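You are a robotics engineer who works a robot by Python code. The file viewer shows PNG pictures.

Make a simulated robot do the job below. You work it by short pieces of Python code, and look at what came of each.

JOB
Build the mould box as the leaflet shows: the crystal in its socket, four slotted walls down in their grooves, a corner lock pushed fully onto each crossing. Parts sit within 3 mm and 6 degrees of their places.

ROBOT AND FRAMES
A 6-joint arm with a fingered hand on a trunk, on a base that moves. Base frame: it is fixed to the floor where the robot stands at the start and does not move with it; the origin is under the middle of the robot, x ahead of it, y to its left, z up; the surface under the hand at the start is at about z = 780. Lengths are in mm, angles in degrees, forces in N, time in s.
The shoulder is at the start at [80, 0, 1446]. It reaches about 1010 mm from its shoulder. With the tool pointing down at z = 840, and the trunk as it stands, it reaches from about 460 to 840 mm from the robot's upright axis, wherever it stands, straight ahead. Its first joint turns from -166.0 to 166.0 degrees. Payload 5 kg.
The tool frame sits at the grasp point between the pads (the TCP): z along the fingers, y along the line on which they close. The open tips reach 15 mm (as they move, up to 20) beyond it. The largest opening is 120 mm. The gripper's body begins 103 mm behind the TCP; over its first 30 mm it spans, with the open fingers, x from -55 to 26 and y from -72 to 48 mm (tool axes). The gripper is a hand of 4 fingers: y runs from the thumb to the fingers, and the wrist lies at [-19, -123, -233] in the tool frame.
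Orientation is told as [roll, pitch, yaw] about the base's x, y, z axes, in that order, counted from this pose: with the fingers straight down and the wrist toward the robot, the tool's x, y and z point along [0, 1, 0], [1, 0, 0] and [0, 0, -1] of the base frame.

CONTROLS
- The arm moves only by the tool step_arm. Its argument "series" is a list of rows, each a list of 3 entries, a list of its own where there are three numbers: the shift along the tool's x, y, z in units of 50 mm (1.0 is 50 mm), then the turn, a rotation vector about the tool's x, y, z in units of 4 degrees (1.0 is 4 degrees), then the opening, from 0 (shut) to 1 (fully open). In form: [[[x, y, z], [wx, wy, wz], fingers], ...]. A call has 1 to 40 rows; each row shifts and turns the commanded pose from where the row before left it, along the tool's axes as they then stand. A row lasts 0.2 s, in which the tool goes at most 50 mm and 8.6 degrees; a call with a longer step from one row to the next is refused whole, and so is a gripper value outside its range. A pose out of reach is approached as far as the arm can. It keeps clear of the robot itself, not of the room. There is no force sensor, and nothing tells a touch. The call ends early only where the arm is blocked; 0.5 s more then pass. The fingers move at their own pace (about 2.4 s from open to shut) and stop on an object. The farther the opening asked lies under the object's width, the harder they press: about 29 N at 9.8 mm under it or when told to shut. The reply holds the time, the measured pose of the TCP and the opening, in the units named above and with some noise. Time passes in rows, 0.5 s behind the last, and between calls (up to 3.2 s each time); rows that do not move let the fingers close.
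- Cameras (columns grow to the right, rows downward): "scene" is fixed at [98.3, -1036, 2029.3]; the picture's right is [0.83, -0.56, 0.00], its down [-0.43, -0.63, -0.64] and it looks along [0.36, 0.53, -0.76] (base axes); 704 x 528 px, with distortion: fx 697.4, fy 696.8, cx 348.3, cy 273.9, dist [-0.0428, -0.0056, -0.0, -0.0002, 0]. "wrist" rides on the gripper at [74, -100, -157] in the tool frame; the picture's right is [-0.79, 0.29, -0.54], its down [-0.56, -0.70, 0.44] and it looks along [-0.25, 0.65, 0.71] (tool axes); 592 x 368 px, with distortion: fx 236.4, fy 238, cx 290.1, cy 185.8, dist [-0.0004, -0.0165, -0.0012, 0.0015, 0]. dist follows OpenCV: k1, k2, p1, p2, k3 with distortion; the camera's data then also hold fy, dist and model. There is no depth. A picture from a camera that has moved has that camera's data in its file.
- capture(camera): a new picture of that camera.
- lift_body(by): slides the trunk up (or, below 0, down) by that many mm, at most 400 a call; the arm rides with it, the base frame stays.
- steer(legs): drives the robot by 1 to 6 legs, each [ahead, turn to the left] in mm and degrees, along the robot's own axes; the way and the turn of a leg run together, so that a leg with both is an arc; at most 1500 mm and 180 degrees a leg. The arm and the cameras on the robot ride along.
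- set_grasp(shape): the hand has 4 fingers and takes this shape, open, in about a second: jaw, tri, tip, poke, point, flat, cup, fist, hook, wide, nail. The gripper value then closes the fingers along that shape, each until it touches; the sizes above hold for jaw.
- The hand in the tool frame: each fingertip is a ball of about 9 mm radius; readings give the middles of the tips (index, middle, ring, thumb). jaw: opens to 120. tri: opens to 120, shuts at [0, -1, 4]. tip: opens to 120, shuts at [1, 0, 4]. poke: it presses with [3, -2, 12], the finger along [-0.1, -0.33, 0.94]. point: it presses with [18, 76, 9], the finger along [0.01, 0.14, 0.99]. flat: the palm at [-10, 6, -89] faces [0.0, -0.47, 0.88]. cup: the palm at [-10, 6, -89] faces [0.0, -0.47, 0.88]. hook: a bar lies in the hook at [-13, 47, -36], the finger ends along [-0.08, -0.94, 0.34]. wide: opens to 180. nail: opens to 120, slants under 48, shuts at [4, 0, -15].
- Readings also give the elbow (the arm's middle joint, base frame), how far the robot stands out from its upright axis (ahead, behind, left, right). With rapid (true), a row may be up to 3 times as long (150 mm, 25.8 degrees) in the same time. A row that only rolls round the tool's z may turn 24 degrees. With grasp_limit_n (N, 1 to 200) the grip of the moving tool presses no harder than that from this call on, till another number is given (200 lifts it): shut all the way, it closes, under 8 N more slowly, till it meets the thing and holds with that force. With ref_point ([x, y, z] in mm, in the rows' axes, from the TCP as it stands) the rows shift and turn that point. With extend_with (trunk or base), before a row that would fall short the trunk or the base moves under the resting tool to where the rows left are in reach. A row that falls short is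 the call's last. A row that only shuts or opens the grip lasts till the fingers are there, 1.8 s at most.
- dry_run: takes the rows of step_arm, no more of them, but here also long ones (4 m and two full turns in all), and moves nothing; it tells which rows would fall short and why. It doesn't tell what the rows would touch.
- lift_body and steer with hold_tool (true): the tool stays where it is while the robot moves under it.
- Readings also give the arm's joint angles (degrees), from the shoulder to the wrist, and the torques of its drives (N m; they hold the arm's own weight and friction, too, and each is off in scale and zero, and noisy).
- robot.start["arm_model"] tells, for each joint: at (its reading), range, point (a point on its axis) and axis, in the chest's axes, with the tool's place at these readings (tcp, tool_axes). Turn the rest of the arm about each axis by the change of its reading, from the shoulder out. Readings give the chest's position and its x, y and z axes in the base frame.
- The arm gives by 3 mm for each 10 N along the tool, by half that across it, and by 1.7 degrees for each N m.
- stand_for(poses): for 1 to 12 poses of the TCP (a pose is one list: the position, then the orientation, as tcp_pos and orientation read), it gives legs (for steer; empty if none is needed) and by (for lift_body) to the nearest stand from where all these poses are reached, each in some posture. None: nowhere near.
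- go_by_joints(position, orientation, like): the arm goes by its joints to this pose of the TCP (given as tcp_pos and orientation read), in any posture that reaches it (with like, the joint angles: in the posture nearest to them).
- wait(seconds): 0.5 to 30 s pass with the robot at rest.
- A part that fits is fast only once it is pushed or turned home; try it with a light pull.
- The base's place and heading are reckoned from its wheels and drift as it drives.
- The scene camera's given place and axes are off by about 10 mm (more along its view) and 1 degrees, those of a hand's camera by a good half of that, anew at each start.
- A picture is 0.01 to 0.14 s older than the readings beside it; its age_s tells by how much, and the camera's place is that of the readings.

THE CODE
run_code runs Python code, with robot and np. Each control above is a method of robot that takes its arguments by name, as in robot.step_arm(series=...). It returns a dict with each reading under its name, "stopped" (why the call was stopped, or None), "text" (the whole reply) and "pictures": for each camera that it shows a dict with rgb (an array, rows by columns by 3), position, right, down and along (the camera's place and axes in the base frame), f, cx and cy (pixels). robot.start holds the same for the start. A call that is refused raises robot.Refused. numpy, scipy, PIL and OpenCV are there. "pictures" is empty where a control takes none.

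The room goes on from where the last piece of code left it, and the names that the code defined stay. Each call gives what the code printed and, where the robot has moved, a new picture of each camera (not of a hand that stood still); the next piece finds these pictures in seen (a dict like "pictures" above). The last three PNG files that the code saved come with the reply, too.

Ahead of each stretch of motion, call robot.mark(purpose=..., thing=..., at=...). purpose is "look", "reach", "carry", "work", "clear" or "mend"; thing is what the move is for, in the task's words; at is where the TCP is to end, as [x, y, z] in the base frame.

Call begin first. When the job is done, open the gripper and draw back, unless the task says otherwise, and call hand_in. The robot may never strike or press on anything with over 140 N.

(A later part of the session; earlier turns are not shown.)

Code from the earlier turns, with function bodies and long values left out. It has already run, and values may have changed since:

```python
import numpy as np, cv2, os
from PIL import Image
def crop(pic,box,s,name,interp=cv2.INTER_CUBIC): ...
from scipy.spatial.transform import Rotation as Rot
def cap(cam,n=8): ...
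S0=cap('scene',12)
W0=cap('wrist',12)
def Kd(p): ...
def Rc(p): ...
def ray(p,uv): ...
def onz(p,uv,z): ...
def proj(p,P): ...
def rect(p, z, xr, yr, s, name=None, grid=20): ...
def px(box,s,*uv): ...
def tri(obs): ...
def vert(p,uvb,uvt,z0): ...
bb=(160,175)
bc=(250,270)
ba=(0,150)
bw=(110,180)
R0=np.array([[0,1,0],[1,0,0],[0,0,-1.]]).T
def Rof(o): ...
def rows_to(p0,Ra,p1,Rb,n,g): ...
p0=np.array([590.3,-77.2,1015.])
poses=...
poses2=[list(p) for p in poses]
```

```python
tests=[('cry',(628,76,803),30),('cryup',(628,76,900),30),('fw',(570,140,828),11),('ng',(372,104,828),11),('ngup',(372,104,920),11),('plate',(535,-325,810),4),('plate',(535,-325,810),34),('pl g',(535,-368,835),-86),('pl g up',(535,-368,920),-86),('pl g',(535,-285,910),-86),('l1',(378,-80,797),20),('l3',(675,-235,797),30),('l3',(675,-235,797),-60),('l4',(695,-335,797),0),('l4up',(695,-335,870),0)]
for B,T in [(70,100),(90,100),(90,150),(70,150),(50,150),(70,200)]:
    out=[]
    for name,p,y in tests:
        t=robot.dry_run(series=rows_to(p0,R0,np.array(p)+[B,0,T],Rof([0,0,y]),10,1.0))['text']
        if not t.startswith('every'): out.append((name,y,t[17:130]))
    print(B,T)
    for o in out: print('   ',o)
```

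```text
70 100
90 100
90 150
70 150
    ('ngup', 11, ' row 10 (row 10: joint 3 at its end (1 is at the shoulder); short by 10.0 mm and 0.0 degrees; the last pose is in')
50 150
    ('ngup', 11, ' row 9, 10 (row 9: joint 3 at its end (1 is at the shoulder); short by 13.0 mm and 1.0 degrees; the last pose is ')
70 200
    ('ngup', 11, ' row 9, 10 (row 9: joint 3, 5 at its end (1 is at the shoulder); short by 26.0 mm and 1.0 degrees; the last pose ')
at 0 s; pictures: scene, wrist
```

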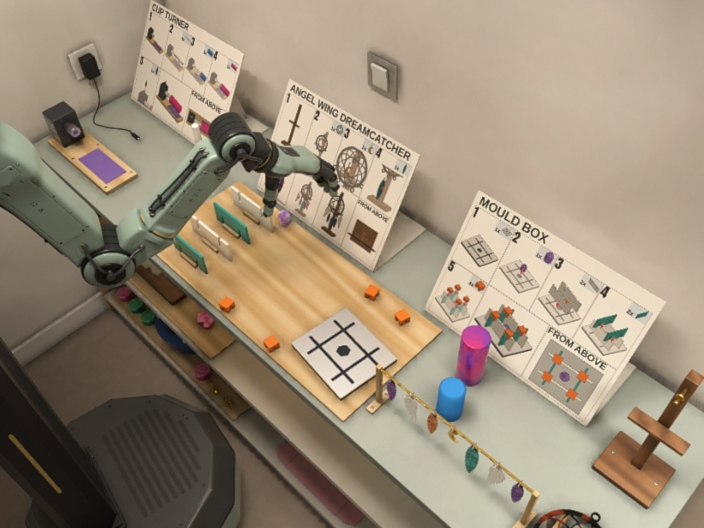

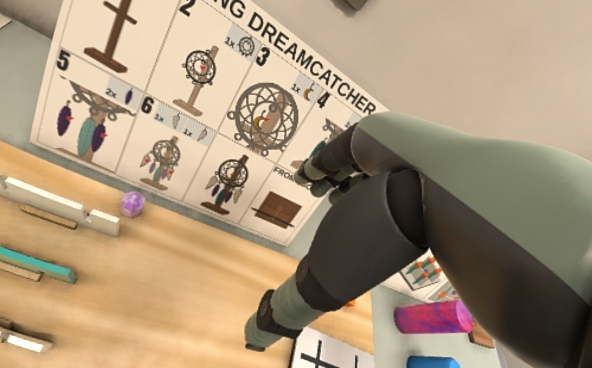

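```python
WV={}  # wrist views
SV={'s0':S0}; WV['w0']=W0
RD={}
robot.mark(purpose='reach',thing='crystal',at=[510,-78,905])
r=robot.steer(legs=[[-80,0]]); print(r['text'])
WV['w1']=cap('wrist',8)
r=robot.lift_body(by=-110); print(r['text'])
r=robot.set_grasp(shape='tip'); print(r['text'])
WV['w2']=cap('wrist',8); SV['s2']=cap('scene',8); RD['w2']=r
print(WV['w1']['position'],WV['w2']['position'])
crop(WV['w1'],(0,0,592,368),2.5,'a.png');crop(WV['w2'],(0,0,592,368),2.5,'b.png')
```

```text
t: 1.2
tcp_pos: [511.0, -76.3, 1014.3]
orientation: [0.0, 0.1, -0.1]
gripper_width: 119.7
shape: jaw
fingertips: [[8.3, 67.6, 3.7], [-14.5, 69.2, 4.7], [-35.7, 68.5, 0.2], [0.4, -69.3, 1.6]]
joint angles: [14.0, 11.3, 0.0, 119.8, 8.4, -94.8, -10.5]
joint torques: [0.95, 15.97, 0.14, 7.32, 0.16, 1.5, 0.16]
elbow: [114.9, -27.9, 1053.5]
trunk travel left (down, up): [-725.0, 115.0]
robot x, y, heading: [-82.1, -0.9, -0.0]
stands out: [685.0, 296.0, 338.0, 338.0]
chest position: [-78.3, -0.3, 1446.3]
chest axes: [[1.0, 0.0005, -0.0026], [-0.0005, 1.0, 0.0001], [0.0026, -0.0001, 1.0]]
t: 3.0
tcp_pos: [509.6, -77.8, 905.8]
orientation: [0.0, 0.0, -0.1]
gripper_width: 119.7
shape: jaw
fingertips: [[8.3, 67.6, 3.7], [-14.5, 69.2, 4.7], [-35.7, 68.5, 0.2], [0.4, -69.3, 1.6]]
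joint angles: [14.0, 11.2, 0.0, 119.6, 8.4, -94.5, -10.5]
joint torques: [0.71, 15.63, 0.13, 6.82, 0.3, 1.63, 0.09]
elbow: [110.4, -29.2, 946.2]
trunk travel left (down, up): [-615.0, 225.0]
robot x, y, heading: [-82.2, -0.9, -0.0]
stands out: [682.0, 296.0, 338.0, 338.0]
chest position: [-81.4, -0.4, 1338.7]
chest axes: [[1.0, 0.0005, 0.0002], [-0.0005, 1.0, 0.0], [-0.0002, 0.0, 1.0]]
t: 4.0
tcp_pos: [509.6, -77.8, 905.3]
orientation: [0.0, 0.0, -0.1]
gripper_width: 112.8
shape: tip
fingertips: [[0.4, 67.7, 3.5], [-11.0, -3.3, -52.3], [-32.6, -8.0, -59.9], [0.5, -69.7, 1.1]]
joint angles: [14.0, 11.1, 0.0, 119.6, 8.4, -94.5, -10.5]
joint torques: [1.27, 15.47, 0.07, 7.29, 0.3, 1.56, 0.09]
elbow: [110.4, -29.2, 946.2]
trunk travel left (down, up): [-615.0, 225.0]
robot x, y, heading: [-82.2, -0.9, -0.0]
stands out: [670.0, 296.0, 338.0, 338.0]
chest position: [-81.1, -0.5, 1338.7]
chest axes: [[1.0, 0.0005, 0.0], [-0.0005, 1.0, 0.0], [0.0, 0.0, 1.0]]
[ 412.2   -3.1 1171.9] [ 411.     -3.5  1063.34]
at 4 s; pictures: scene, wrist, a.png, b.png
```

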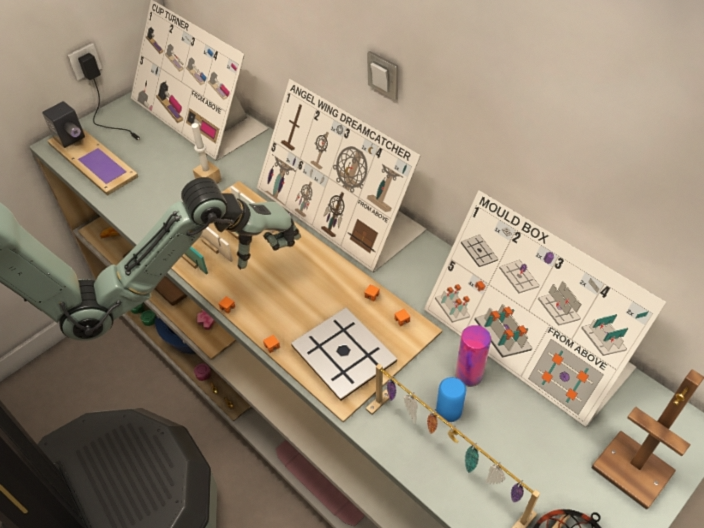

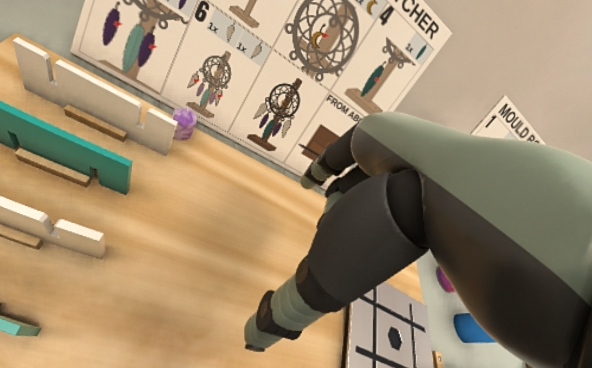

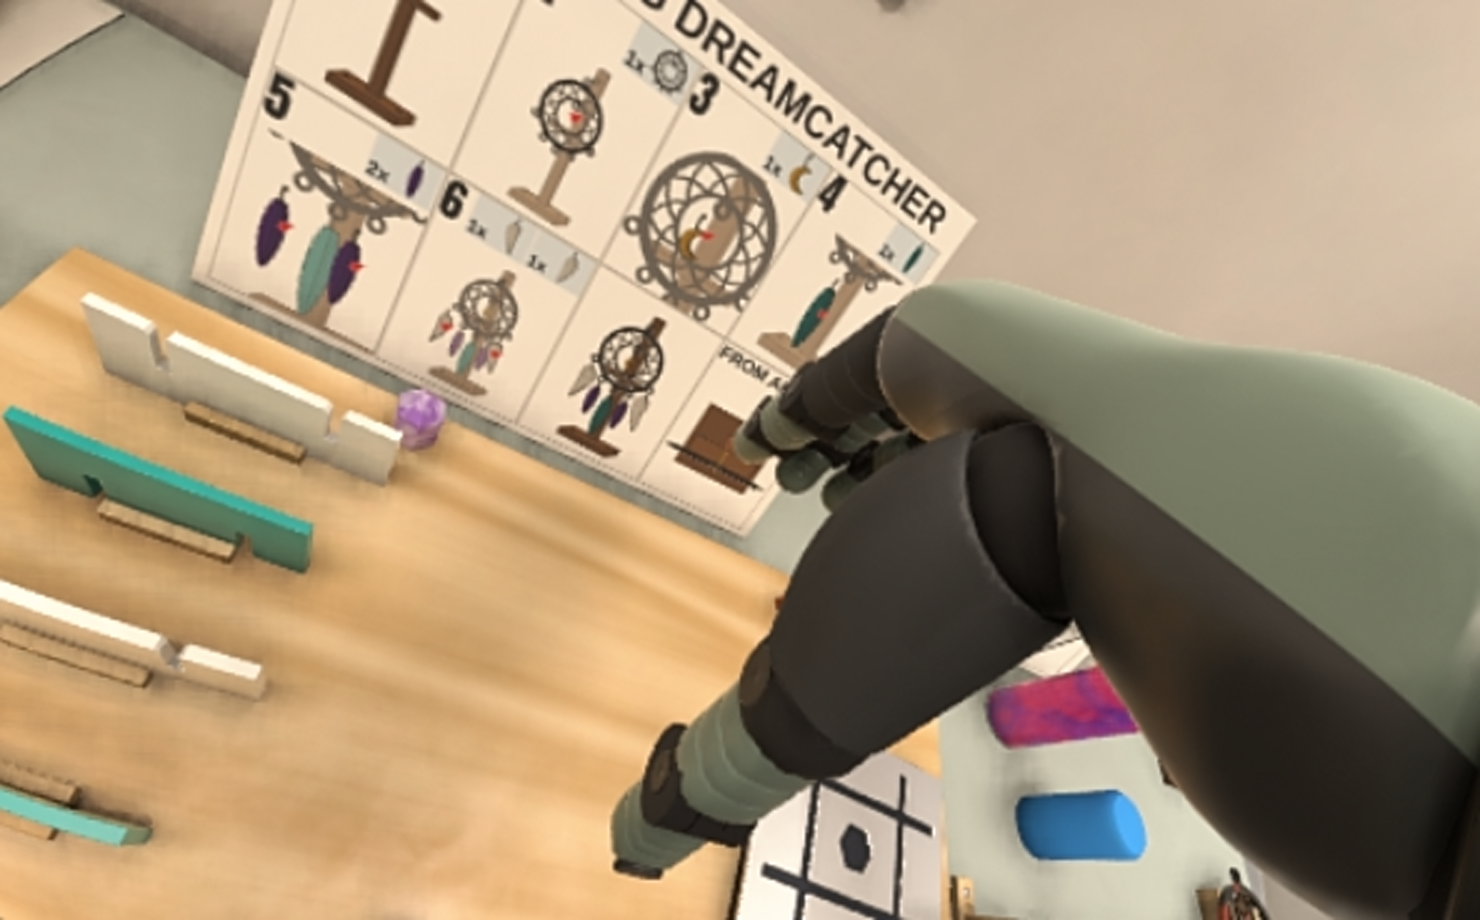

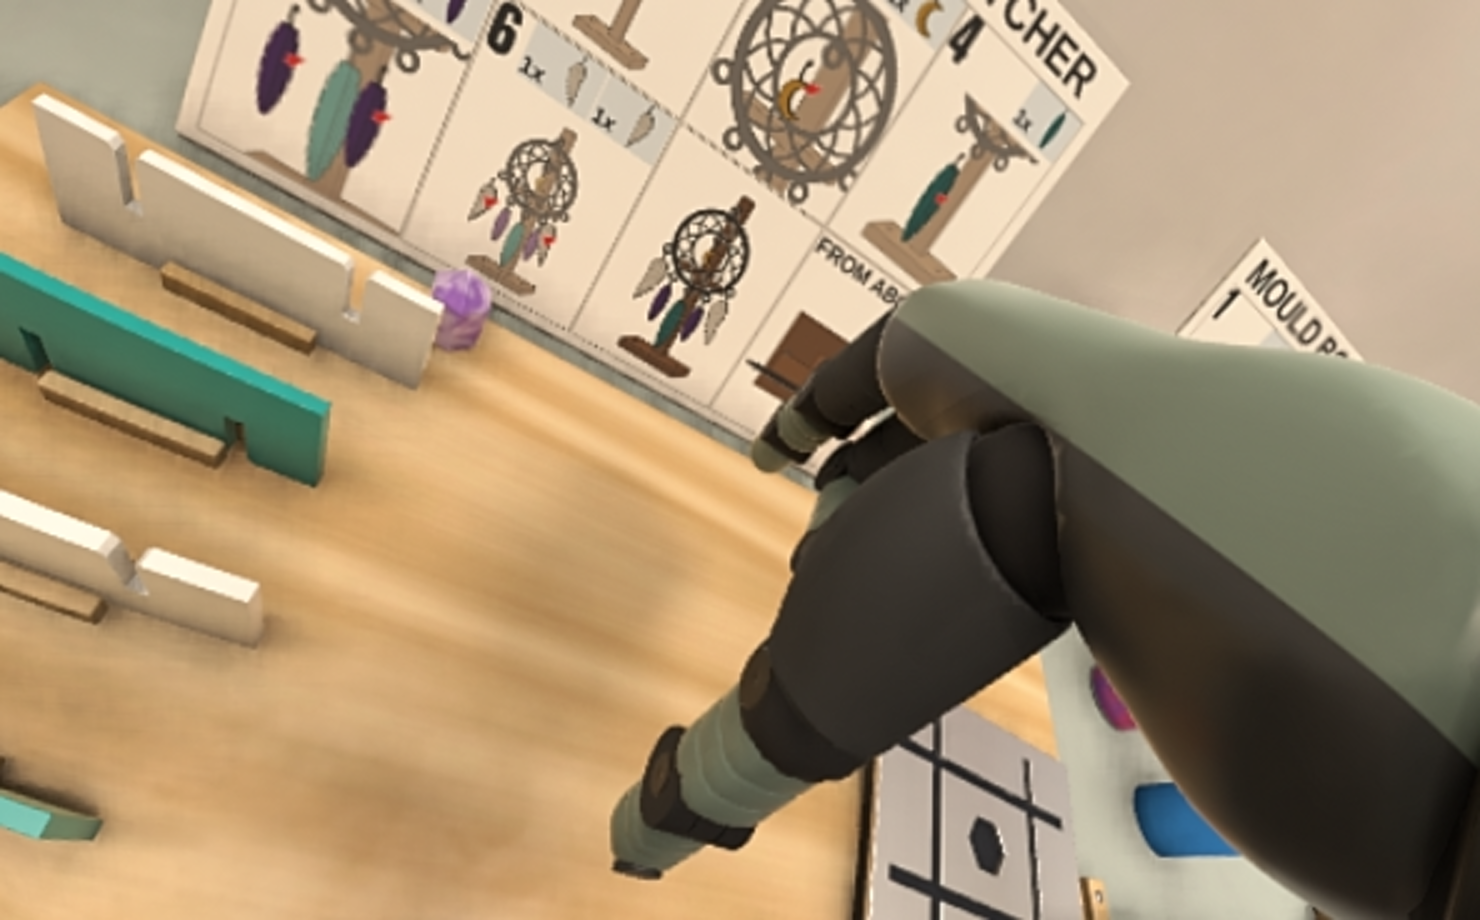

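```python
from scipy.optimize import least_squares
sift=cv2.SIFT_create(contrastThreshold=0.02)
def feats(p):
    g=cv2.cvtColor(p['rgb'],cv2.COLOR_RGB2GRAY)
    g=cv2.resize(g,None,fx=2,fy=2,interpolation=cv2.INTER_CUBIC)
    k,d=sift.detectAndCompute(g,None)
    return (np.array([q.pt for q in k])-0.25+.5)/2-.5,d
def match(a,b,thr=3):
    ka,da=feats(a);kb,db=feats(b)
    ms=cv2.BFMatcher().knnMatch(da,db,k=2);out=[]
    for m,n in ms:
        if m.distance<.75*n.distance and np.linalg.norm(ka[m.queryIdx]-kb[m.trainIdx])>3:
            X,e=tri([(a,ka[m.queryIdx]),(b,kb[m.trainIdx])])
            if np.abs(e).max()<thr and 700<X[2]<1300 and X[0]>300: out.append((ka[m.queryIdx],kb[m.trainIdx],X,np.abs(e).max()))
    return out
for a,b in [('w0','w1'),('w0','w2'),('w1','w2')]:
    M=match(WV[a],WV[b]);X=np.array([m[2] for m in M]);X=X[(X[:,0]>660)&(X[:,1]>-180)&(X[:,1]<300)&(X[:,0]<900)]
    for it in range(4):
        A=np.c_[np.ones(len(X)),X[:,1],X[:,2]-780];c=np.linalg.lstsq(A,X[:,0],rcond=None)[0];e=A@c-X[:,0];X=X[np.abs(e)<2.5*e.std()]
    print(a,b,len(M),len(X),c,e.std(),np.median([m[3] for m in M]))
z=(0,0)
print(tri([(WV['w0'],px(ba,6,700,520)),(WV['w1'],px(z,2.5,388,485)),(WV['w2'],px(z,2.5,417,388))]))
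print(tri([(WV['w0'],px(ba,6,445,805)),(WV['w1'],px(z,2.5,306,574)),(WV['w2'],px(z,2.5,317,487))]))
print(tri([(WV['w0'],px(z,2.5,718,615)),(WV['w1'],px(z,2.5,745,536))]))
print(tri([(WV['w0'],px(z,2.5,75,355)),(WV['w1'],px(z,2.5,191,280)),(WV['w2'],px(z,2.5,177,131))]))
```

```text
w0 w1 606 528 [678.91  -0.17   0.6 ] 3.318246767483725 0.4
w0 w2 342 290 [668.67  -0.18   0.6 ] 1.2062582658037648 0.1
w1 w2 366 277 [657.26  -0.15   0.64] 1.6937883243856797 0.4
(array([581.17,  63.97, 793.37]), [array([0.1, 0.3]), array([ 0.5, -0.3]), array([-0.7,  0. ])])
(array([514.14,  64.54, 793.7 ]), [array([0.2, 0.4]), array([ 1. , -0.7]), array([-1.6,  0.3])])
(array([ 712.62, -181.69,  781.76]), [array([-0.4, -0.1]), array([0.3, 0.1])])
(array([632.73, 231.98, 784.95]), [array([-0.6,  0.1]), array([ 1.8, -0.2]), array([-1.6,  0.1])])
at 4 s; pictures: none, as the robot has not moved
```

```python
from scipy.interpolate import PchipInterpolator
CMD=dict(p=np.array([510.0,-77.6,905.8]),o=np.array([0,0,0.]),g=1.0)
LAST={}
def make_rows(wps,v=32,w=7,ease=(1,1),nmin=2):
    P=[CMD['p']]+[np.array(q[0],float) for q in wps]
    O=[CMD['o']]+[np.array(q[1],float) if np.ndim(q[1]) else np.array([0,0,q[1]],float) for q in wps]
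    G=[CMD['g']]+[q[2] for q in wps]
    s=[0]
    for i in range(1,len(P)):
        s.append(s[-1]+max(np.linalg.norm(P[i]-P[i-1])/v,np.linalg.norm(O[i]-O[i-1])/w,1e-3))
    f=PchipInterpolator(s,np.c_[P,O,G])
    T=s[-1]
    n=max(int(np.ceil(T*1.12+0.7*sum(ease))),nmin)
    wts=np.ones(n)
    if n>=3:
        if ease[0]: wts[0]=.45
        if ease[1]: wts[-1]=.4
    if n>=6:
        if ease[0]: wts[1]=.85
        if ease[1]: wts[-2]=.8
    ts=np.r_[0,np.cumsum(wts)]/wts.sum()*T
    Q=f(np.clip(ts,0,T));rows=[]
    for a,b in zip(Q[:-1],Q[1:]):
        Ra,Rb=Rof(a[3:6]),Rof(b[3:6])
        rows.append([(Ra.T@(b[:3]-a[:3])/50).tolist(),(np.degrees(Rot.from_matrix(Ra.T@Rb).as_rotvec())/4).tolist(),float(np.clip(b[6],0,1))])
    return rows,Q
def short(r):
    return 't %.1f tcp %s ori %s w %.1f tips %s stopped %s'%(r['t'],r['tcp_pos'],r['orientation'],r['gripper_width'],r['fingertips'],r['stopped'])
def go(wps,v=32,w=7,ease=(1,1),nmin=2,hold=0,dry=False,**kw):
    rows,Q=make_rows(wps,v,w,ease,nmin)
    rows+= [[[0,0,0],[0,0,0],rows[-1][2]]]*hold
    if dry:
        print(robot.dry_run(series=rows)['text']);return
    r=robot.step_arm(series=rows,**kw)
    CMD.update(p=Q[-1,:3].copy(),o=Q[-1,3:6].copy(),g=float(Q[-1,6]))
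    LAST['r']=r
    print('cmd',CMD['p'],CMD['o'],'|',short(r))
    if r['stopped']: print(r['text'])
    return r
def look(name,n=8,scene=False):
    WV[name]=cap('wrist',n);RD[name]=LAST['r'];WV[name]['cmd']=(CMD['p'].copy(),CMD['o'].copy())
    if scene: SV[name]=cap('scene',n)
    return WV[name]
robot.mark(purpose='reach',thing='crystal',at=[627,76,805])
go([((575,0,905),-30,0.7)]);look('w3')
go([((622,66,885),-60,0.42)]);look('w4',scene=True)
crop(WV['w3'],(0,0,592,368),2.5,'a.png');crop(WV['w4'],(0,0,592,368),2.5,'b.png')
print(LAST['r']['text'])
```

```text
cmd [575.   0. 905.] [  0.   0. -30.] | t 6.2 tcp [574.0, -0.0, 906.8] ori [0.1, 0.1, -30.2] w 98.7 tips [[0.5, 51.6, 7.3], [-12.2, -4.0, -56.1], [-33.1, -7.6, -67.0], [0.0, -49.0, 3.7]] stopped None
cmd [622.  66. 885.] [  0.   0. -60.] | t 8.4 tcp [620.3, 66.3, 885.9] ori [0.0, 0.1, -59.8] w 46.2 tips [[1.3, 27.4, 4.2], [-11.3, -5.1, -58.4], [-33.1, -7.6, -67.0], [0.0, -31.0, 3.4]] stopped None
t: 8.4
tcp_pos: [620.3, 66.3, 885.9]
orientation: [0.0, 0.1, -59.8]
gripper_width: 46.2
shape: tip
fingertips: [[1.3, 27.4, 4.2], [-11.3, -5.1, -58.4], [-33.1, -7.6, -67.0], [0.0, -31.0, 3.4]]
joint angles: [-16.6, 31.1, 0.0, 84.1, -36.7, -102.2, 64.3]
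joint torques: [1.3, 23.09, 0.75, 7.65, -1.09, 0.93, 0.05]
elbow: [231.7, 69.8, 1006.7]
joints allow a turn about the tool's z of: [30.0, -190.0]
trunk travel left (down, up): [-615.0, 225.0]
robot x, y, heading: [-82.2, -0.9, -0.0]
stands out: [750.0, 296.0, 338.0, 338.0]
chest position: [-81.1, -0.3, 1338.6]
chest axes: [[1.0, 0.0005, -0.0001], [-0.0005, 1.0, -0.0001], [0.0001, 0.0001, 1.0]]
at 8 s; pictures: scene, wrist, a.png, b.png
```

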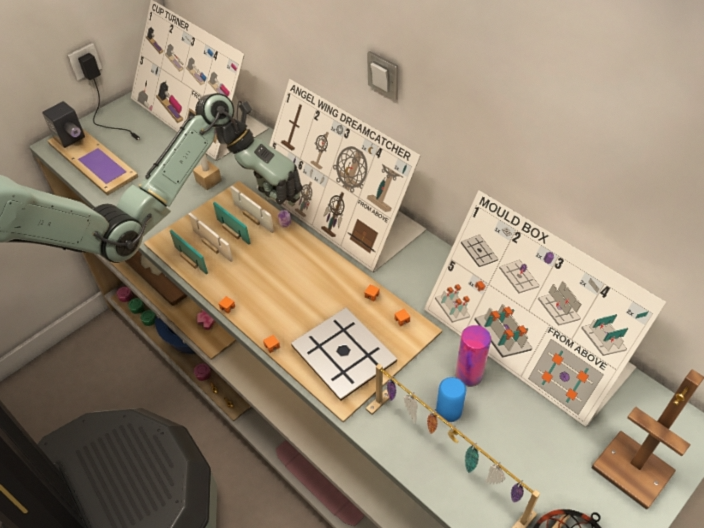

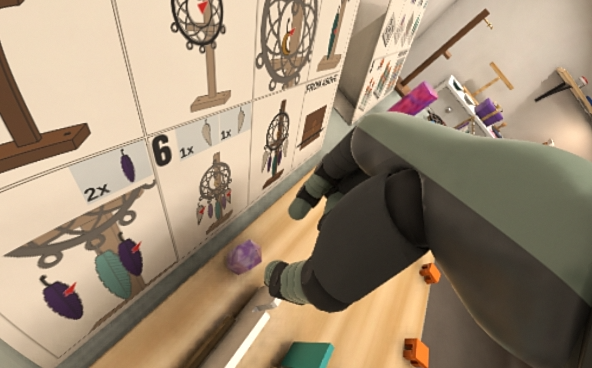

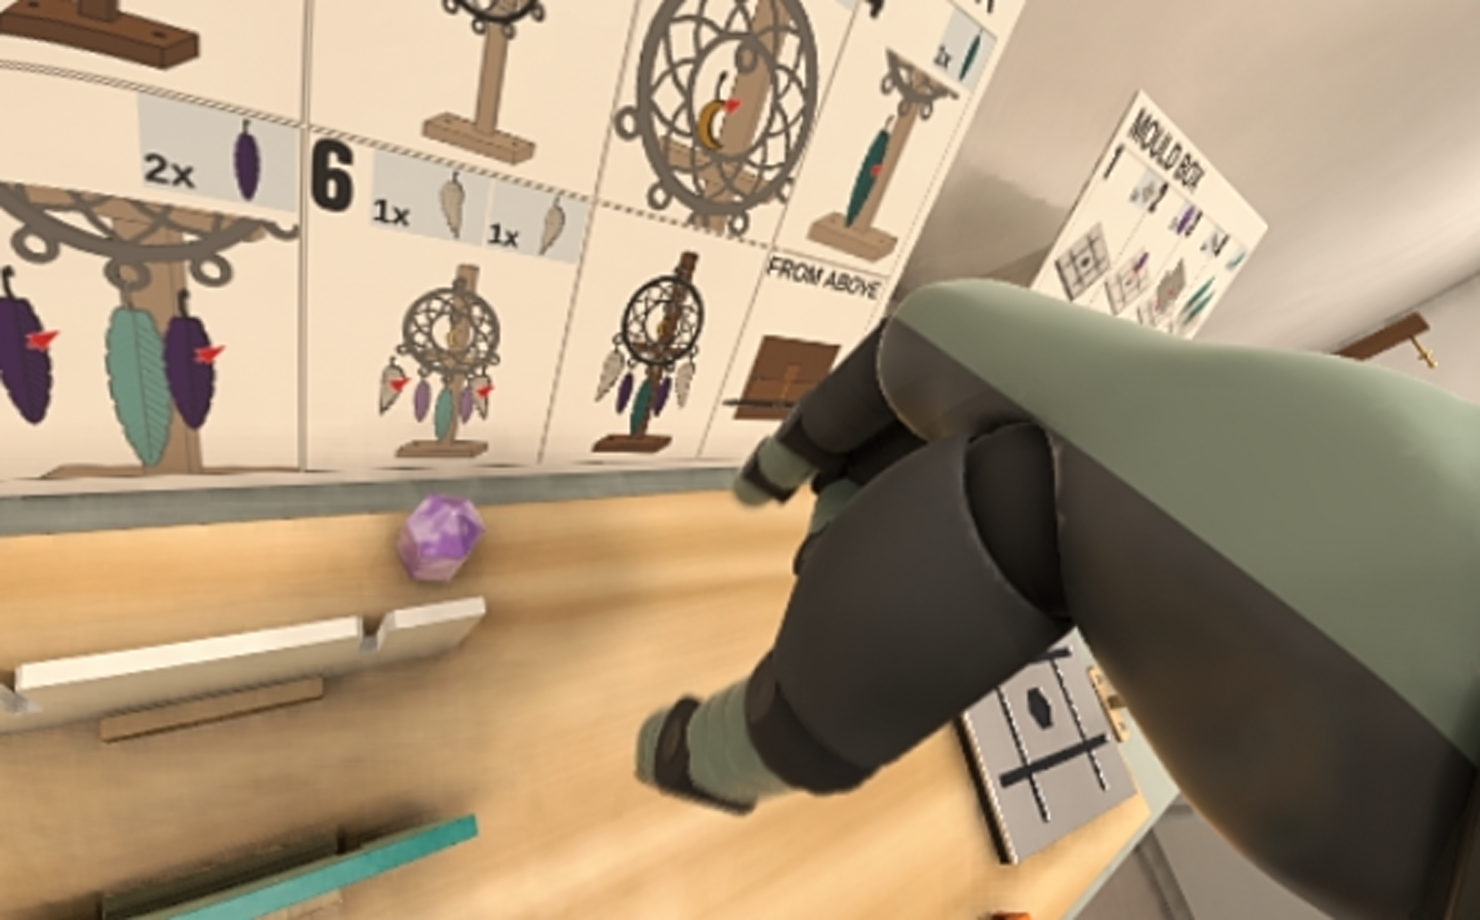

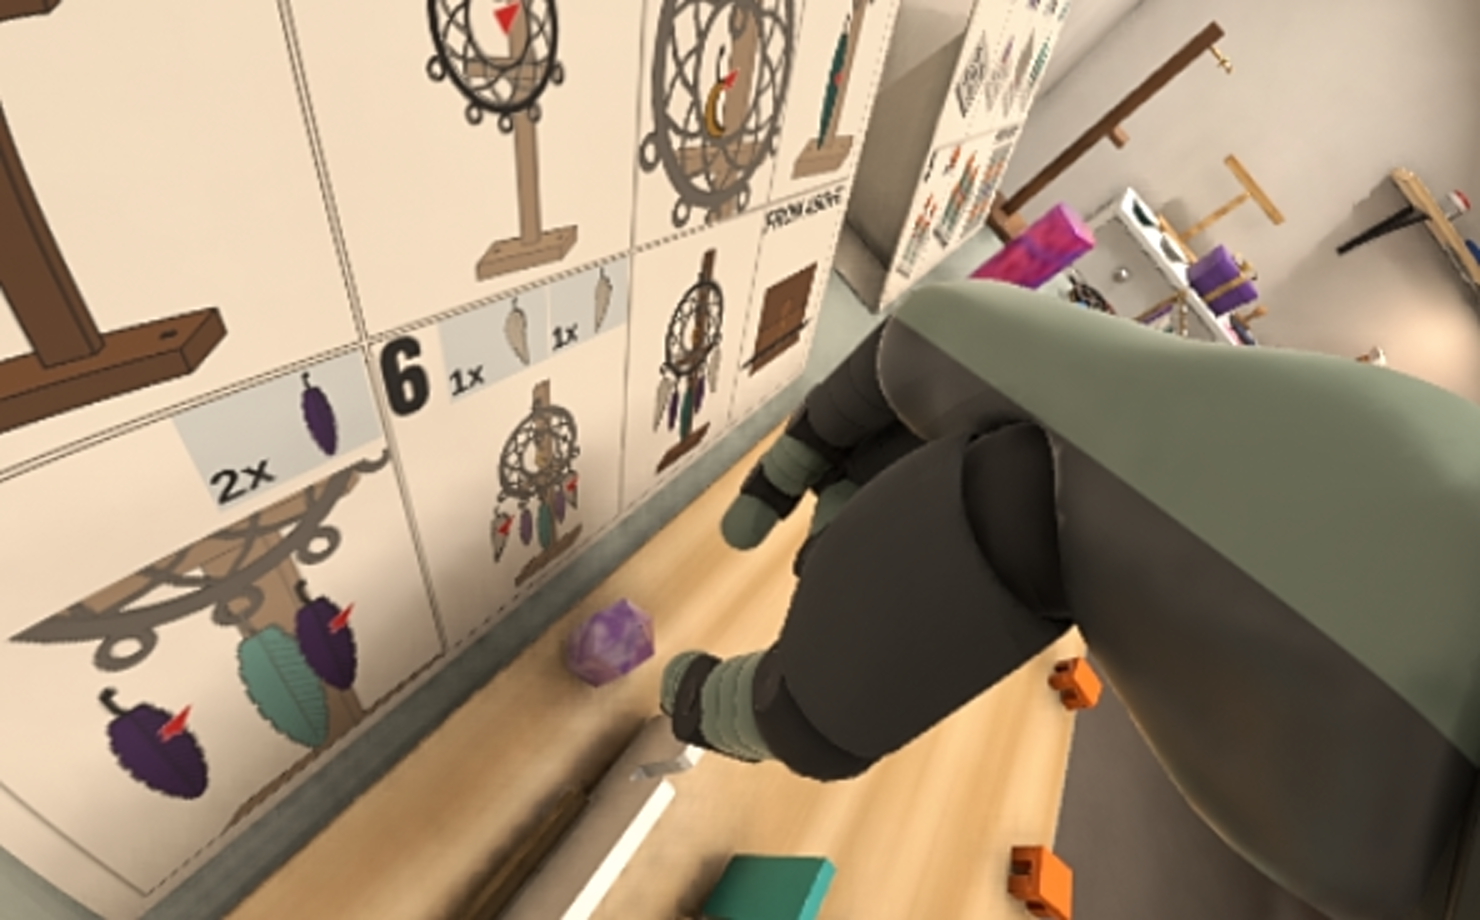

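```python
for k in ['w2','w3','w4']:
    r=RD[k];R=Rof(r['orientation']);p=WV[k]
    print(k,R.T@(p['position']-np.array(r['tcp_pos'])),p['spread'],(R.T@Rc(p)).T.round(4).ravel())
    if 'cmd' in p:
        R=Rof(p['cmd'][1]);print('   cmd',R.T@(p['position']-p['cmd'][0]),(R.T@Rc(p)).T.round(4).ravel())
for i in range(4):
    r=robot.capture(camera='wrist');q=r['pictures']['wrist'];print(q['position'],q['right'].tolist(),q['age_s'])
print(seen['wrist']['position'], seen['wrist']['right'].tolist())
```

```text
w2 [  74.13  -98.73 -158.04] [0.   0.   0.05] [-0.79  0.29 -0.54 -0.56 -0.7   0.44 -0.25  0.65  0.71]
w3 [  76.07 -100.92 -155.78] [0.05 0.05 0.03] [-0.79  0.29 -0.54 -0.56 -0.7   0.44 -0.25  0.65  0.71]
   cmd [  75.65 -101.25 -157.89] [-0.79  0.28 -0.54 -0.56 -0.7   0.44 -0.25  0.65  0.71]
w4 [  74.58  -99.19 -156.83] [0. 0. 0.] [-0.79  0.29 -0.54 -0.56 -0.7   0.44 -0.25  0.65  0.71]
   cmd [  72.91 -100.28 -157.9 ] [-0.79  0.29 -0.54 -0.56 -0.7   0.44 -0.25  0.65  0.72]
[ 635.   189.3 1042.9] [-0.5375, -0.6468, 0.5411] 0.043
[ 635.   189.3 1042.9] [-0.5375, -0.6468, 0.5411] 0.043
[ 635.   189.3 1042.9] [-0.5375, -0.6468, 0.5411] 0.043
[ 635.   189.3 1042.9] [-0.5375, -0.6468, 0.5411] 0.043
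[ 635.   189.3 1042.9] [-0.5375, -0.6468, 0.5411]
at 8 s; pictures: none, as the robot has not moved
```

```python
from scipy.ndimage import map_coordinates, gaussian_filter
# hand mask in wrist pictures (static part of the hand + generous finger zone)
HM=np.zeros((368,592),np.uint8)
cv2.fillPoly(HM,[np.array([[345,122],[375,107],[420,112],[480,130],[540,135],[592,155],[592,368],[500,368],[428,262],[345,318],[300,342],[242,356],[240,265],[283,200],[292,168]],np.int32)],1)
def fastproj(pos,R,p,P):
    c=(P-pos)@R;x=c[...,0]/c[...,2];y=c[...,1]/c[...,2]
    k1,k2,p1,p2,k3=p['dist'];r2=x*x+y*y;d=1+k1*r2+k2*r2*r2+k3*r2**3
    return np.stack([p['f']*(x*d+2*p1*x*y+p2*(r2+2*x*x))+p['cx'],p['fy']*(y*d+p1*(r2+2*y*y)+2*p2*x*y)+p['cy']],-1)
def proj(p,P): return fastproj(np.array(p['position']),Rc(p),p,np.array(P,float).reshape(-1,3))
HE=np.zeros(6)   # hand-eye: shift (mm, camera axes), rotvec (deg)
SE=np.zeros(6)
DV={}            # per-view corrections (base axes)
def corr(p,he,dv=None):
    R=Rc(p);pos=p['position']+R@he[:3];R=R@Rot.from_rotvec(np.radians(he[3:])).as_matrix()
    if dv is not None:
        pos=pos+dv[:3];R=Rot.from_rotvec(np.radians(dv[3:])).as_matrix()@R
    q=dict(p);q.update(position=pos,right=R[:,0],down=R[:,1],along=R[:,2]);return q
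def V(k):
    if k.startswith('S:'): return corr(SV[k[2:]],SE)
    return corr(WV[k],HE,DV.get(k))
LP=np.array([668.7,-0.18,0.6])
def leaf_pts(Y,S,LP):  # S: height coordinate z-780
    return np.stack([LP[0]+LP[1]*Y+LP[2]*S,Y,780+S],-1)
def leaf_rect(k,res=1.0):
    p=V(k);Y,S=np.meshgrid(np.arange(240,-190,-res),np.arange(260,5,-res*.86))
    P=leaf_pts(Y,S,LP);uv=fastproj(p['position'],Rc(p),p,P).astype(np.float32)
    g=p['rgbf'].mean(2).astype(np.float32)
    im=cv2.remap(g,uv[...,0],uv[...,1],cv2.INTER_CUBIC)
    c=(P-p['position'])@Rc(p)
    ok=(uv[...,0]>2)&(uv[...,0]<g.shape[1]-3)&(uv[...,1]>2)&(uv[...,1]<g.shape[0]-3)&(c[...,2]>0)&((c[...,0]**2+c[...,1]**2)<2.6*c[...,2]**2)
    if not k.startswith('S:'): ok&=cv2.remap(HM,uv[...,0],uv[...,1],cv2.INTER_NEAREST)==0
    return im,ok,uv,P
ims=[leaf_rect(k) for k in ['w0','w1','w2','w3','w4','S:s2']]
T=[np.clip(i[0]*i[1],0,255).astype(np.uint8) for i in ims]
Image.fromarray(np.vstack([np.hstack(T[:3]),np.hstack(T[3:])])).save('a.png')
```

```text
at 8 s; pictures: a.png
```

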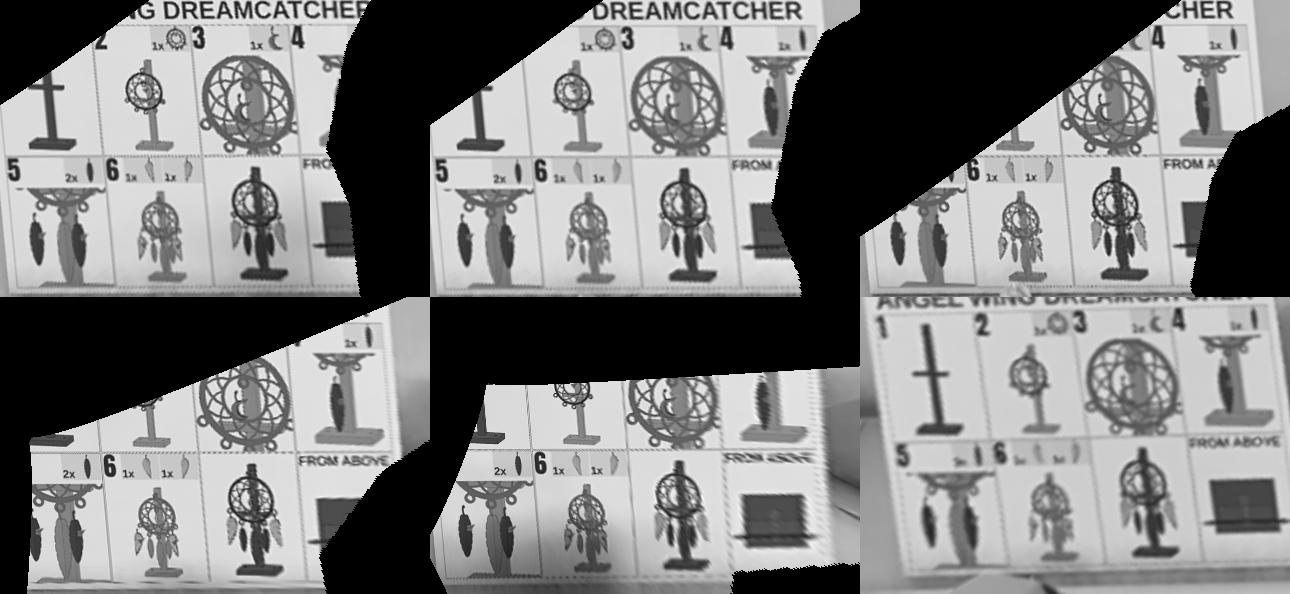

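```python
def hp(im): 
    return (gaussian_filter(im,1.0)-gaussian_filter(im,6)).astype(np.float32)
def leaf_tracks(keys,ref='w1',sr=8,h=13,srS=45):
    ims={k:leaf_rect(k) for k in keys};H={k:hp(v[0]) for k,v in ims.items()}
    er={k:cv2.erode(v[1].astype(np.uint8),np.ones((2*h+5,2*h+5),np.uint8),borderValue=0) for k,v in ims.items()}
    m=er[ref].copy();m[-30:]=0;m[:,395:]=0
    c=cv2.goodFeaturesToTrack(H[ref],150,0.03,14,mask=m,blockSize=11).reshape(-1,2).astype(int)
    tr=[]
    for u,v in c:
        t=H[ref][v-h:v+h+1,u-h:u+h+1];o={ref:ims[ref][2][v,u].astype(float)}
        for k in keys:
            if k==ref: continue
            s=srS if k.startswith('S:') else sr
            v0,u0=max(v-h-s,0),max(u-h-s,0)
            w=H[k][v0:v+h+s+1,u0:u+h+s+1]
            R=cv2.matchTemplate(w,t,cv2.TM_CCOEFF_NORMED);_,mx,_,(i,j)=cv2.minMaxLoc(R)
            if mx<.82 or i in(0,R.shape[1]-1) or j in(0,R.shape[0]-1): continue
            if not er[k][v0+j+h,u0+i+h]: continue
            g=np.array([R[j,i+1]-R[j,i-1],R[j+1,i]-R[j-1,i]])/2
            xy=(R[j+1,i+1]-R[j+1,i-1]-R[j-1,i+1]+R[j-1,i-1])/4
            Hh=np.array([[R[j,i+1]+R[j,i-1]-2*mx,xy],[xy,R[j+1,i]+R[j-1,i]-2*mx]])
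            d=-np.linalg.solve(Hh,g)
            if np.abs(d).max()>1: continue
            uu,vv=u0+i+h+d[0],v0+j+h+d[1]
            o[k]=np.array([map_coordinates(ims[k][2][...,a].astype(float),[[vv],[uu]],order=1)[0] for a in(0,1)])
        if len(o)>=3: tr.append((ims[ref][3][v,u],o))
    return tr
def leaf_ba(tr,keys):
    global HE,SE,LP
    wk=[k for k in keys if not k.startswith('S:')]
    sig={k:np.array([.25,.25,.25,.04,.04,.04]) for k in wk}
    sig['w0']=np.array([3,3,.3,.04,.04,.3]);sig['w1']=np.array([2,.5,1,.1,.2,.05])
    ob={k:(np.array([i for i,t in enumerate(tr) if k in t[1]]),np.array([t[1][k] for t in tr if k in t[1]])) for k in keys}
    n=len(wk)
    x0=np.r_[HE,SE,LP,np.concatenate([DV.get(k,np.zeros(6)) for k in wk]),np.array([[t[0][1],t[0][2]-780] for t in tr]).ravel()]
    def f(x,show=False):
        he,se,lp=x[:6],x[6:12],x[12:15];dv=x[15:15+6*n].reshape(n,6);q=x[15+6*n:].reshape(-1,2)
        P=leaf_pts(q[:,0],q[:,1],lp);res=[he/[4,4,4,.5,.5,.5],se/[10,10,20,1,1,1]]
        for k in keys:
            if k.startswith('S:'): p=corr(SV[k[2:]],se)
            else: p=corr(WV[k],he,dv[wk.index(k)]);res.append(dv[wk.index(k)]/sig[k])
            e=(proj(p,P[ob[k][0]])-ob[k][1]);res.append(e.ravel()/.2)
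            if show: print(k,len(e),np.median(np.abs(e)).round(3))
        return np.concatenate(res)
    s=least_squares(f,x0,loss='soft_l1',f_scale=2,x_scale='jac');x=s.x;f(x,True)
    C=np.linalg.inv(s.jac.T@s.jac);sd=np.sqrt(np.diag(C))
    HE,SE,LP=x[:6],x[6:12],x[12:15]
    for i,k in enumerate(wk): DV[k]=x[15+6*i:21+6*i];print(k,DV[k])
    print('HE',HE,sd[:6]);print('SE',SE,sd[6:12]);print(LP)
keys=['w0','w1','w2','w3','w4','S:s2']
tr=leaf_tracks(keys,sr=18);leaf_ba(tr,keys)
tr=leaf_tracks(keys,sr=4,srS=6);leaf_ba(tr,keys)
```

```text
w0 83 0.02
w1 89 0.025
w2 55 0.026
w3 64 0.024
w4 65 0.055
S:s2 89 0.05
w0 [-0.46  0.1  -0.05  0.01 -0.    0.06]
w1 [ 0.9  -0.51 -0.58 -0.14 -0.03 -0.01]
w2 [-0.23  0.37 -0.39  0.02  0.08  0.06]
w3 [ 0.37 -1.25  0.26 -0.03 -0.03 -0.02]
w4 [-0.1   0.33  0.15 -0.02 -0.01 -0.02]
HE [ 2.23  2.67  0.93  0.57 -0.04  0.02] [2.52 2.28 2.92 0.19 0.17 0.24]
SE [ 4.89 -6.08 -0.08 -0.23 -1.15  1.39] [6.46 4.45 5.51 0.12 0.22 0.26]
[672.69  -0.19   0.58]
w0 90 0.016
w1 97 0.014
w2 60 0.023
w3 64 0.019
w4 67 0.032
S:s2 97 0.027
w0 [-0.31  0.02 -0.06  0.02  0.    0.07]
w1 [ 1.01 -0.51 -0.49 -0.14 -0.02 -0.01]
w2 [-0.24  0.37 -0.37  0.01  0.08  0.07]
w3 [ 0.38 -1.23  0.22 -0.03 -0.03 -0.03]
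w4 [-0.11  0.34  0.18 -0.02 -0.01 -0.02]
HE [ 2.21  2.74  0.86  0.56 -0.05  0.03] [2.52 2.28 2.92 0.19 0.17 0.24]
SE [ 4.79 -5.84 -0.27 -0.22 -1.15  1.39] [6.43 4.3  5.46 0.12 0.22 0.26]
[672.77  -0.19   0.58]
at 8 s; pictures: none, as the robot has not moved
```

```python
CAMT=np.array([74.4,-99.7,-157.2])
def mountR():
    Ms=[Rof(RD[k]['orientation']).T@Rc(WV[k]) for k in RD if k in WV]
    u,s,vt=np.linalg.svd(np.mean(Ms,0));return u@vt
CAMR=mountR()
print(CAMR.T.round(4)); print('HE in tool',CAMR@HE[:3],CAMR@HE[3:])
def toolcam(he=None):
    he=HE if he is None else he
    p=dict(W0);p.update(position=CAMT,right=CAMR[:,0],down=CAMR[:,1],along=CAMR[:,2]);return corr(p,he)
def draw(p,box,s,name,lines=(),pts=(),balls=(),img=None,gam=1.0):
    im=(p['rgb'] if img is None else img);x0,y0,x1,y1=box
    c=cv2.resize(np.ascontiguousarray(im[y0:y1,x0:x1]),None,fx=s,fy=s,interpolation=cv2.INTER_CUBIC)
    if gam!=1: c=(255*(c/255.)**gam).astype(np.uint8)
    T=lambda uv:(((uv-[x0,y0]+.5)*s-.5)*16).round().astype(np.int32)
    for L in lines:
        a,b=np.array(L[0],float),np.array(L[1],float);P=a+(b-a)*np.linspace(0,1,12)[:,None]
        if (((P-p['position'])@Rc(p))[:,2]<20).any(): continue
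        cv2.polylines(c,[T(proj(p,P))],False,(0,0,255),1,cv2.LINE_AA,4)
    for X in pts: cv2.circle(c,tuple(int(v) for v in T(proj(p,X))[0]),40,(255,0,0),1,cv2.LINE_AA,4)
    for X,r in balls:
        d=np.array(X)-p['position'];d/=np.linalg.norm(d);a=np.cross(d,[0,0,1.]);a/=np.linalg.norm(a);b=np.cross(d,a);t=np.linspace(0,6.283,40)[:,None]
        cv2.polylines(c,[T(proj(p,np.array(X)+r*(a*np.cos(t)+b*np.sin(t))))],False,(255,0,0),1,cv2.LINE_AA,4)
    if name: Image.fromarray(c).save(name)
    return c
tc=toolcam()
a=draw(tc,(250,160,350,320),7,None,balls=[(t,9) for t in np.array(RD['w4']['fingertips'])[[0,3]]],img=WV['w4']['rgb'],gam=.7)
b=draw(tc,(230,160,330,360),5.6,None,balls=[(t,9) for t in np.array(RD['w2']['fingertips'])[[0,3]]],img=WV['w2']['rgb'],gam=.7)
Image.fromarray(np.hstack([a,b])).save('a.png')
crop(WV['w4'],(215,228,275,288),16,'b.png');crop(WV['w3'],(147,185,207,245),16,'c.png')
```

```text
[[-0.79  0.29 -0.54]
 [-0.56 -0.7   0.44]
 [-0.25  0.65  0.71]]
HE in tool [-3.49 -0.72  0.63] [-0.42  0.21 -0.31]
at 8 s; pictures: a.png, b.png, c.png
```

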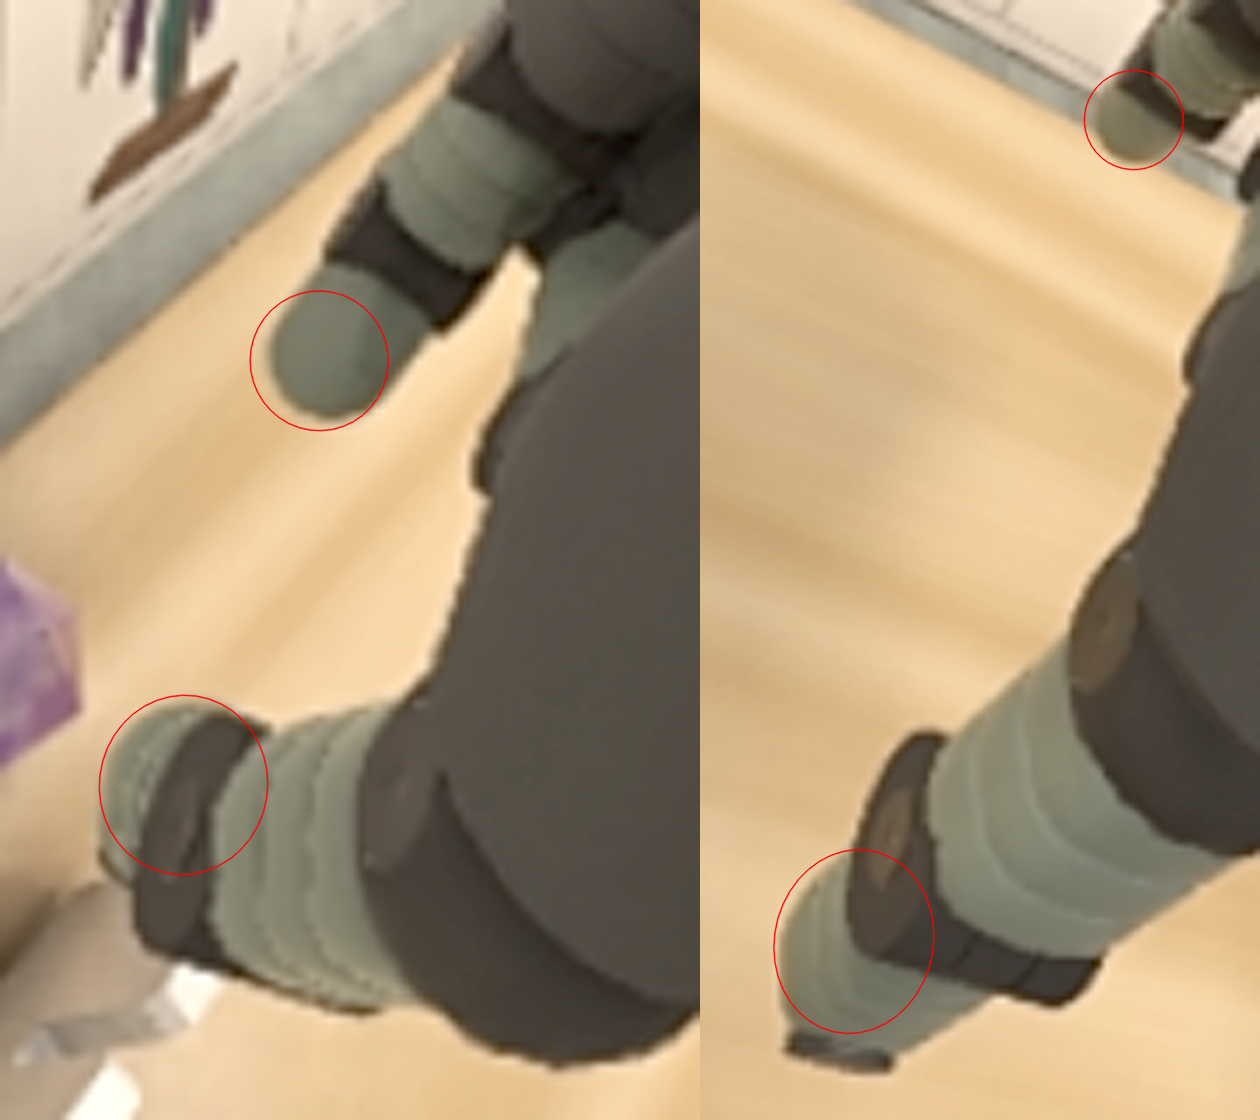

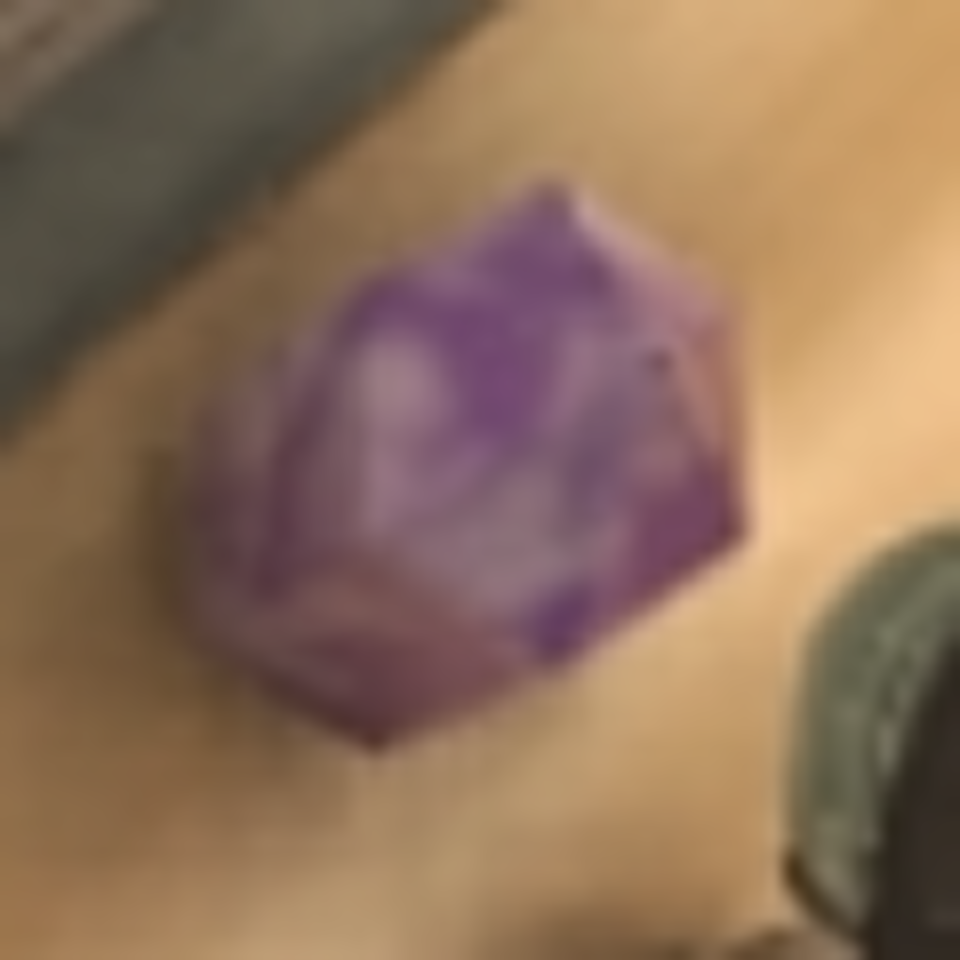

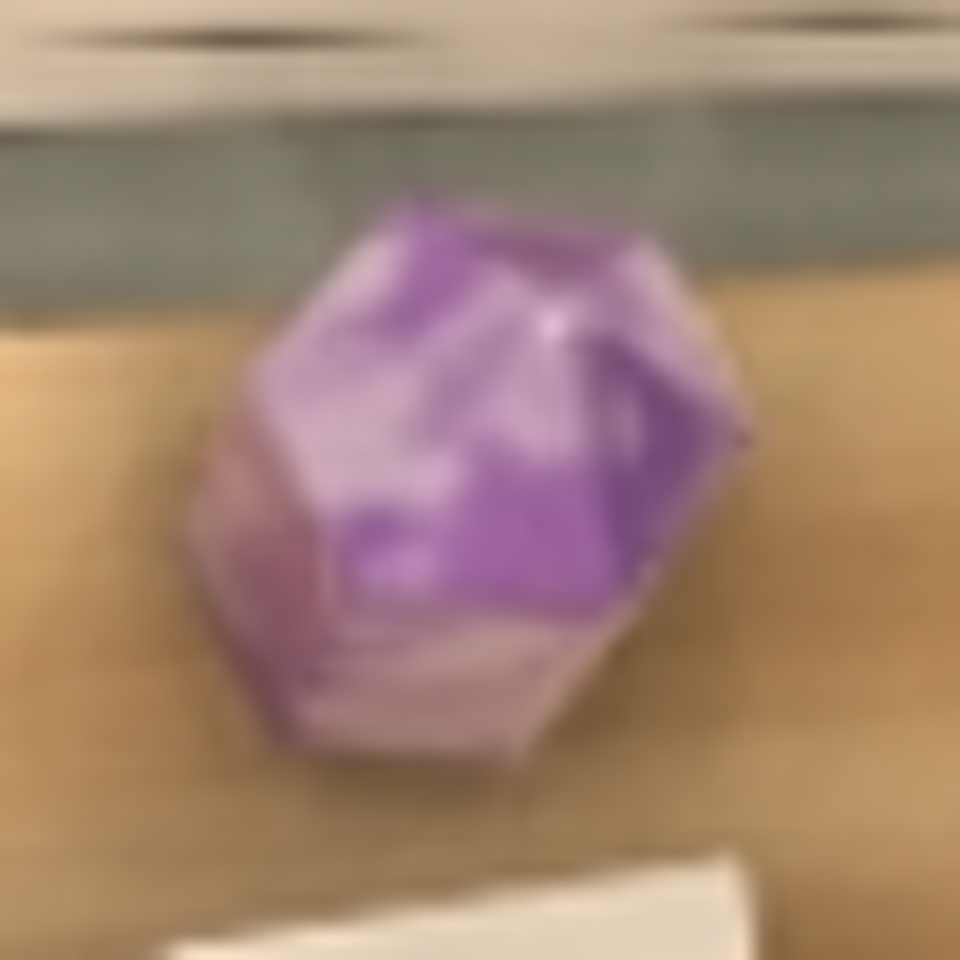

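```python
def cry_model(x):
    cx,cy,z0,yaw,R,h,ha=x
    a=np.radians(yaw+30+60*np.arange(6));ring=np.c_[cx+R*np.cos(a),cy+R*np.sin(a)]
    return dict(b=np.c_[ring,np.full(6,z0)],s=np.c_[ring,np.full(6,z0+h)],a=np.array([[cx,cy,z0+ha]]))
def cry_lines(x):
    m=cry_model(x);L=[]
    for i in range(6):
        L+=[(m['b'][i],m['b'][i-1]),(m['s'][i],m['s'][i-1]),(m['b'][i],m['s'][i]),(m['s'][i],m['a'][0])]
    return L
cobs=[('w3','s',px((147,185),16,410,195,648,232,757,435,622,607,250,380)),('w3','a',px((147,185),16,553,325)),('w3','b',px((147,185),16,185,530,285,748,520,765)),
('w4','s',px((215,228),16,555,178,738,297,750,530,555,665,370,280)),('w4','a',px((215,228),16,660,362)),('w4','b',px((215,228),16,378,752,180,620,190,425)),
('w0','s',px(bw,20,432,645,710,355,510,205,270,295)),('w0','a',px(bw,20,490,335)),('w0','b',px(bw,20,215,668,410,778,650,680))]
def fc(x):
    m=cry_model(x);res=[]
    for k,t,uv in cobs:
        q=proj(V(k),m[t]);d=uv[:,None]-q[None];i=np.linalg.norm(d,axis=2).argmin(1);res.append(d[np.arange(len(uv)),i].ravel())
    return np.concatenate(res)
s=least_squares(fc,[627,76,780,0,15.5,28,42],loss='soft_l1',f_scale=.5);CRY=s.x;print(CRY,np.abs(s.fun).mean(),np.abs(s.fun).max())
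Image.fromarray(np.hstack([draw(V('w3'),(147,185,207,245),12,None,cry_lines(CRY)),draw(V('w4'),(215,228,275,288),12,None,cry_lines(CRY))])).save('a.png')
print(tri([(V('w0'),px(ba,6,700,520)),(V('w1'),px(z,2.5,388,485)),(V('w2'),px(z,2.5,417,388))]))
print(tri([(V('w0'),px(ba,6,445,805)),(V('w1'),px(z,2.5,306,574)),(V('w2'),px(z,2.5,317,487))]))
print('wall top corner',tri([(V('w0'),px(ba,6,718,412)),(V('w3'),px((147,185),16,738,858))]))
# thumb outline in tool plane x=0
tc=toolcam()
for uv in [(700,705),(735,705),(800,720),(860,770),(760,760),(690,740),(950,710)]:
    v=ray(tc,px(z,2.5,*uv))[0];t=-tc['position'][0]/v[0];print(uv,tc['position']+t*v)
```

```text
[625.09  72.41 791.53  -2.02  14.94  30.08  43.3 ] 0.35884521167582706 1.2455992987733282
(array([583.24,  62.64, 792.24]), [array([0.5, 0.1]), array([-0.7, -0.1]), array([ 0.4, -0.1])])
(array([515.82,  62.7 , 792.56]), [array([0.7, 0.3]), array([-0.4, -0.2]), array([-0.2, -0.1])])
wall top corner (array([587.94,  64.  , 848.69]), [array([ 0. , -0.1]), array([-0. ,  0.1])])
(700, 705) [  0.   -41.03  -8.59]
(735, 705) [  0.   -44.25 -27.56]
(800, 720) [  0.   -52.23 -55.64]
(860, 770) [  0.  -63.8 -75.4]
(760, 760) [  0.   -59.19 -44.55]
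(690, 740) [  0.   -50.71  -9.43]
(950, 710) [  0.   -56.38 -93.71]
at 8 s; pictures: a.png
```

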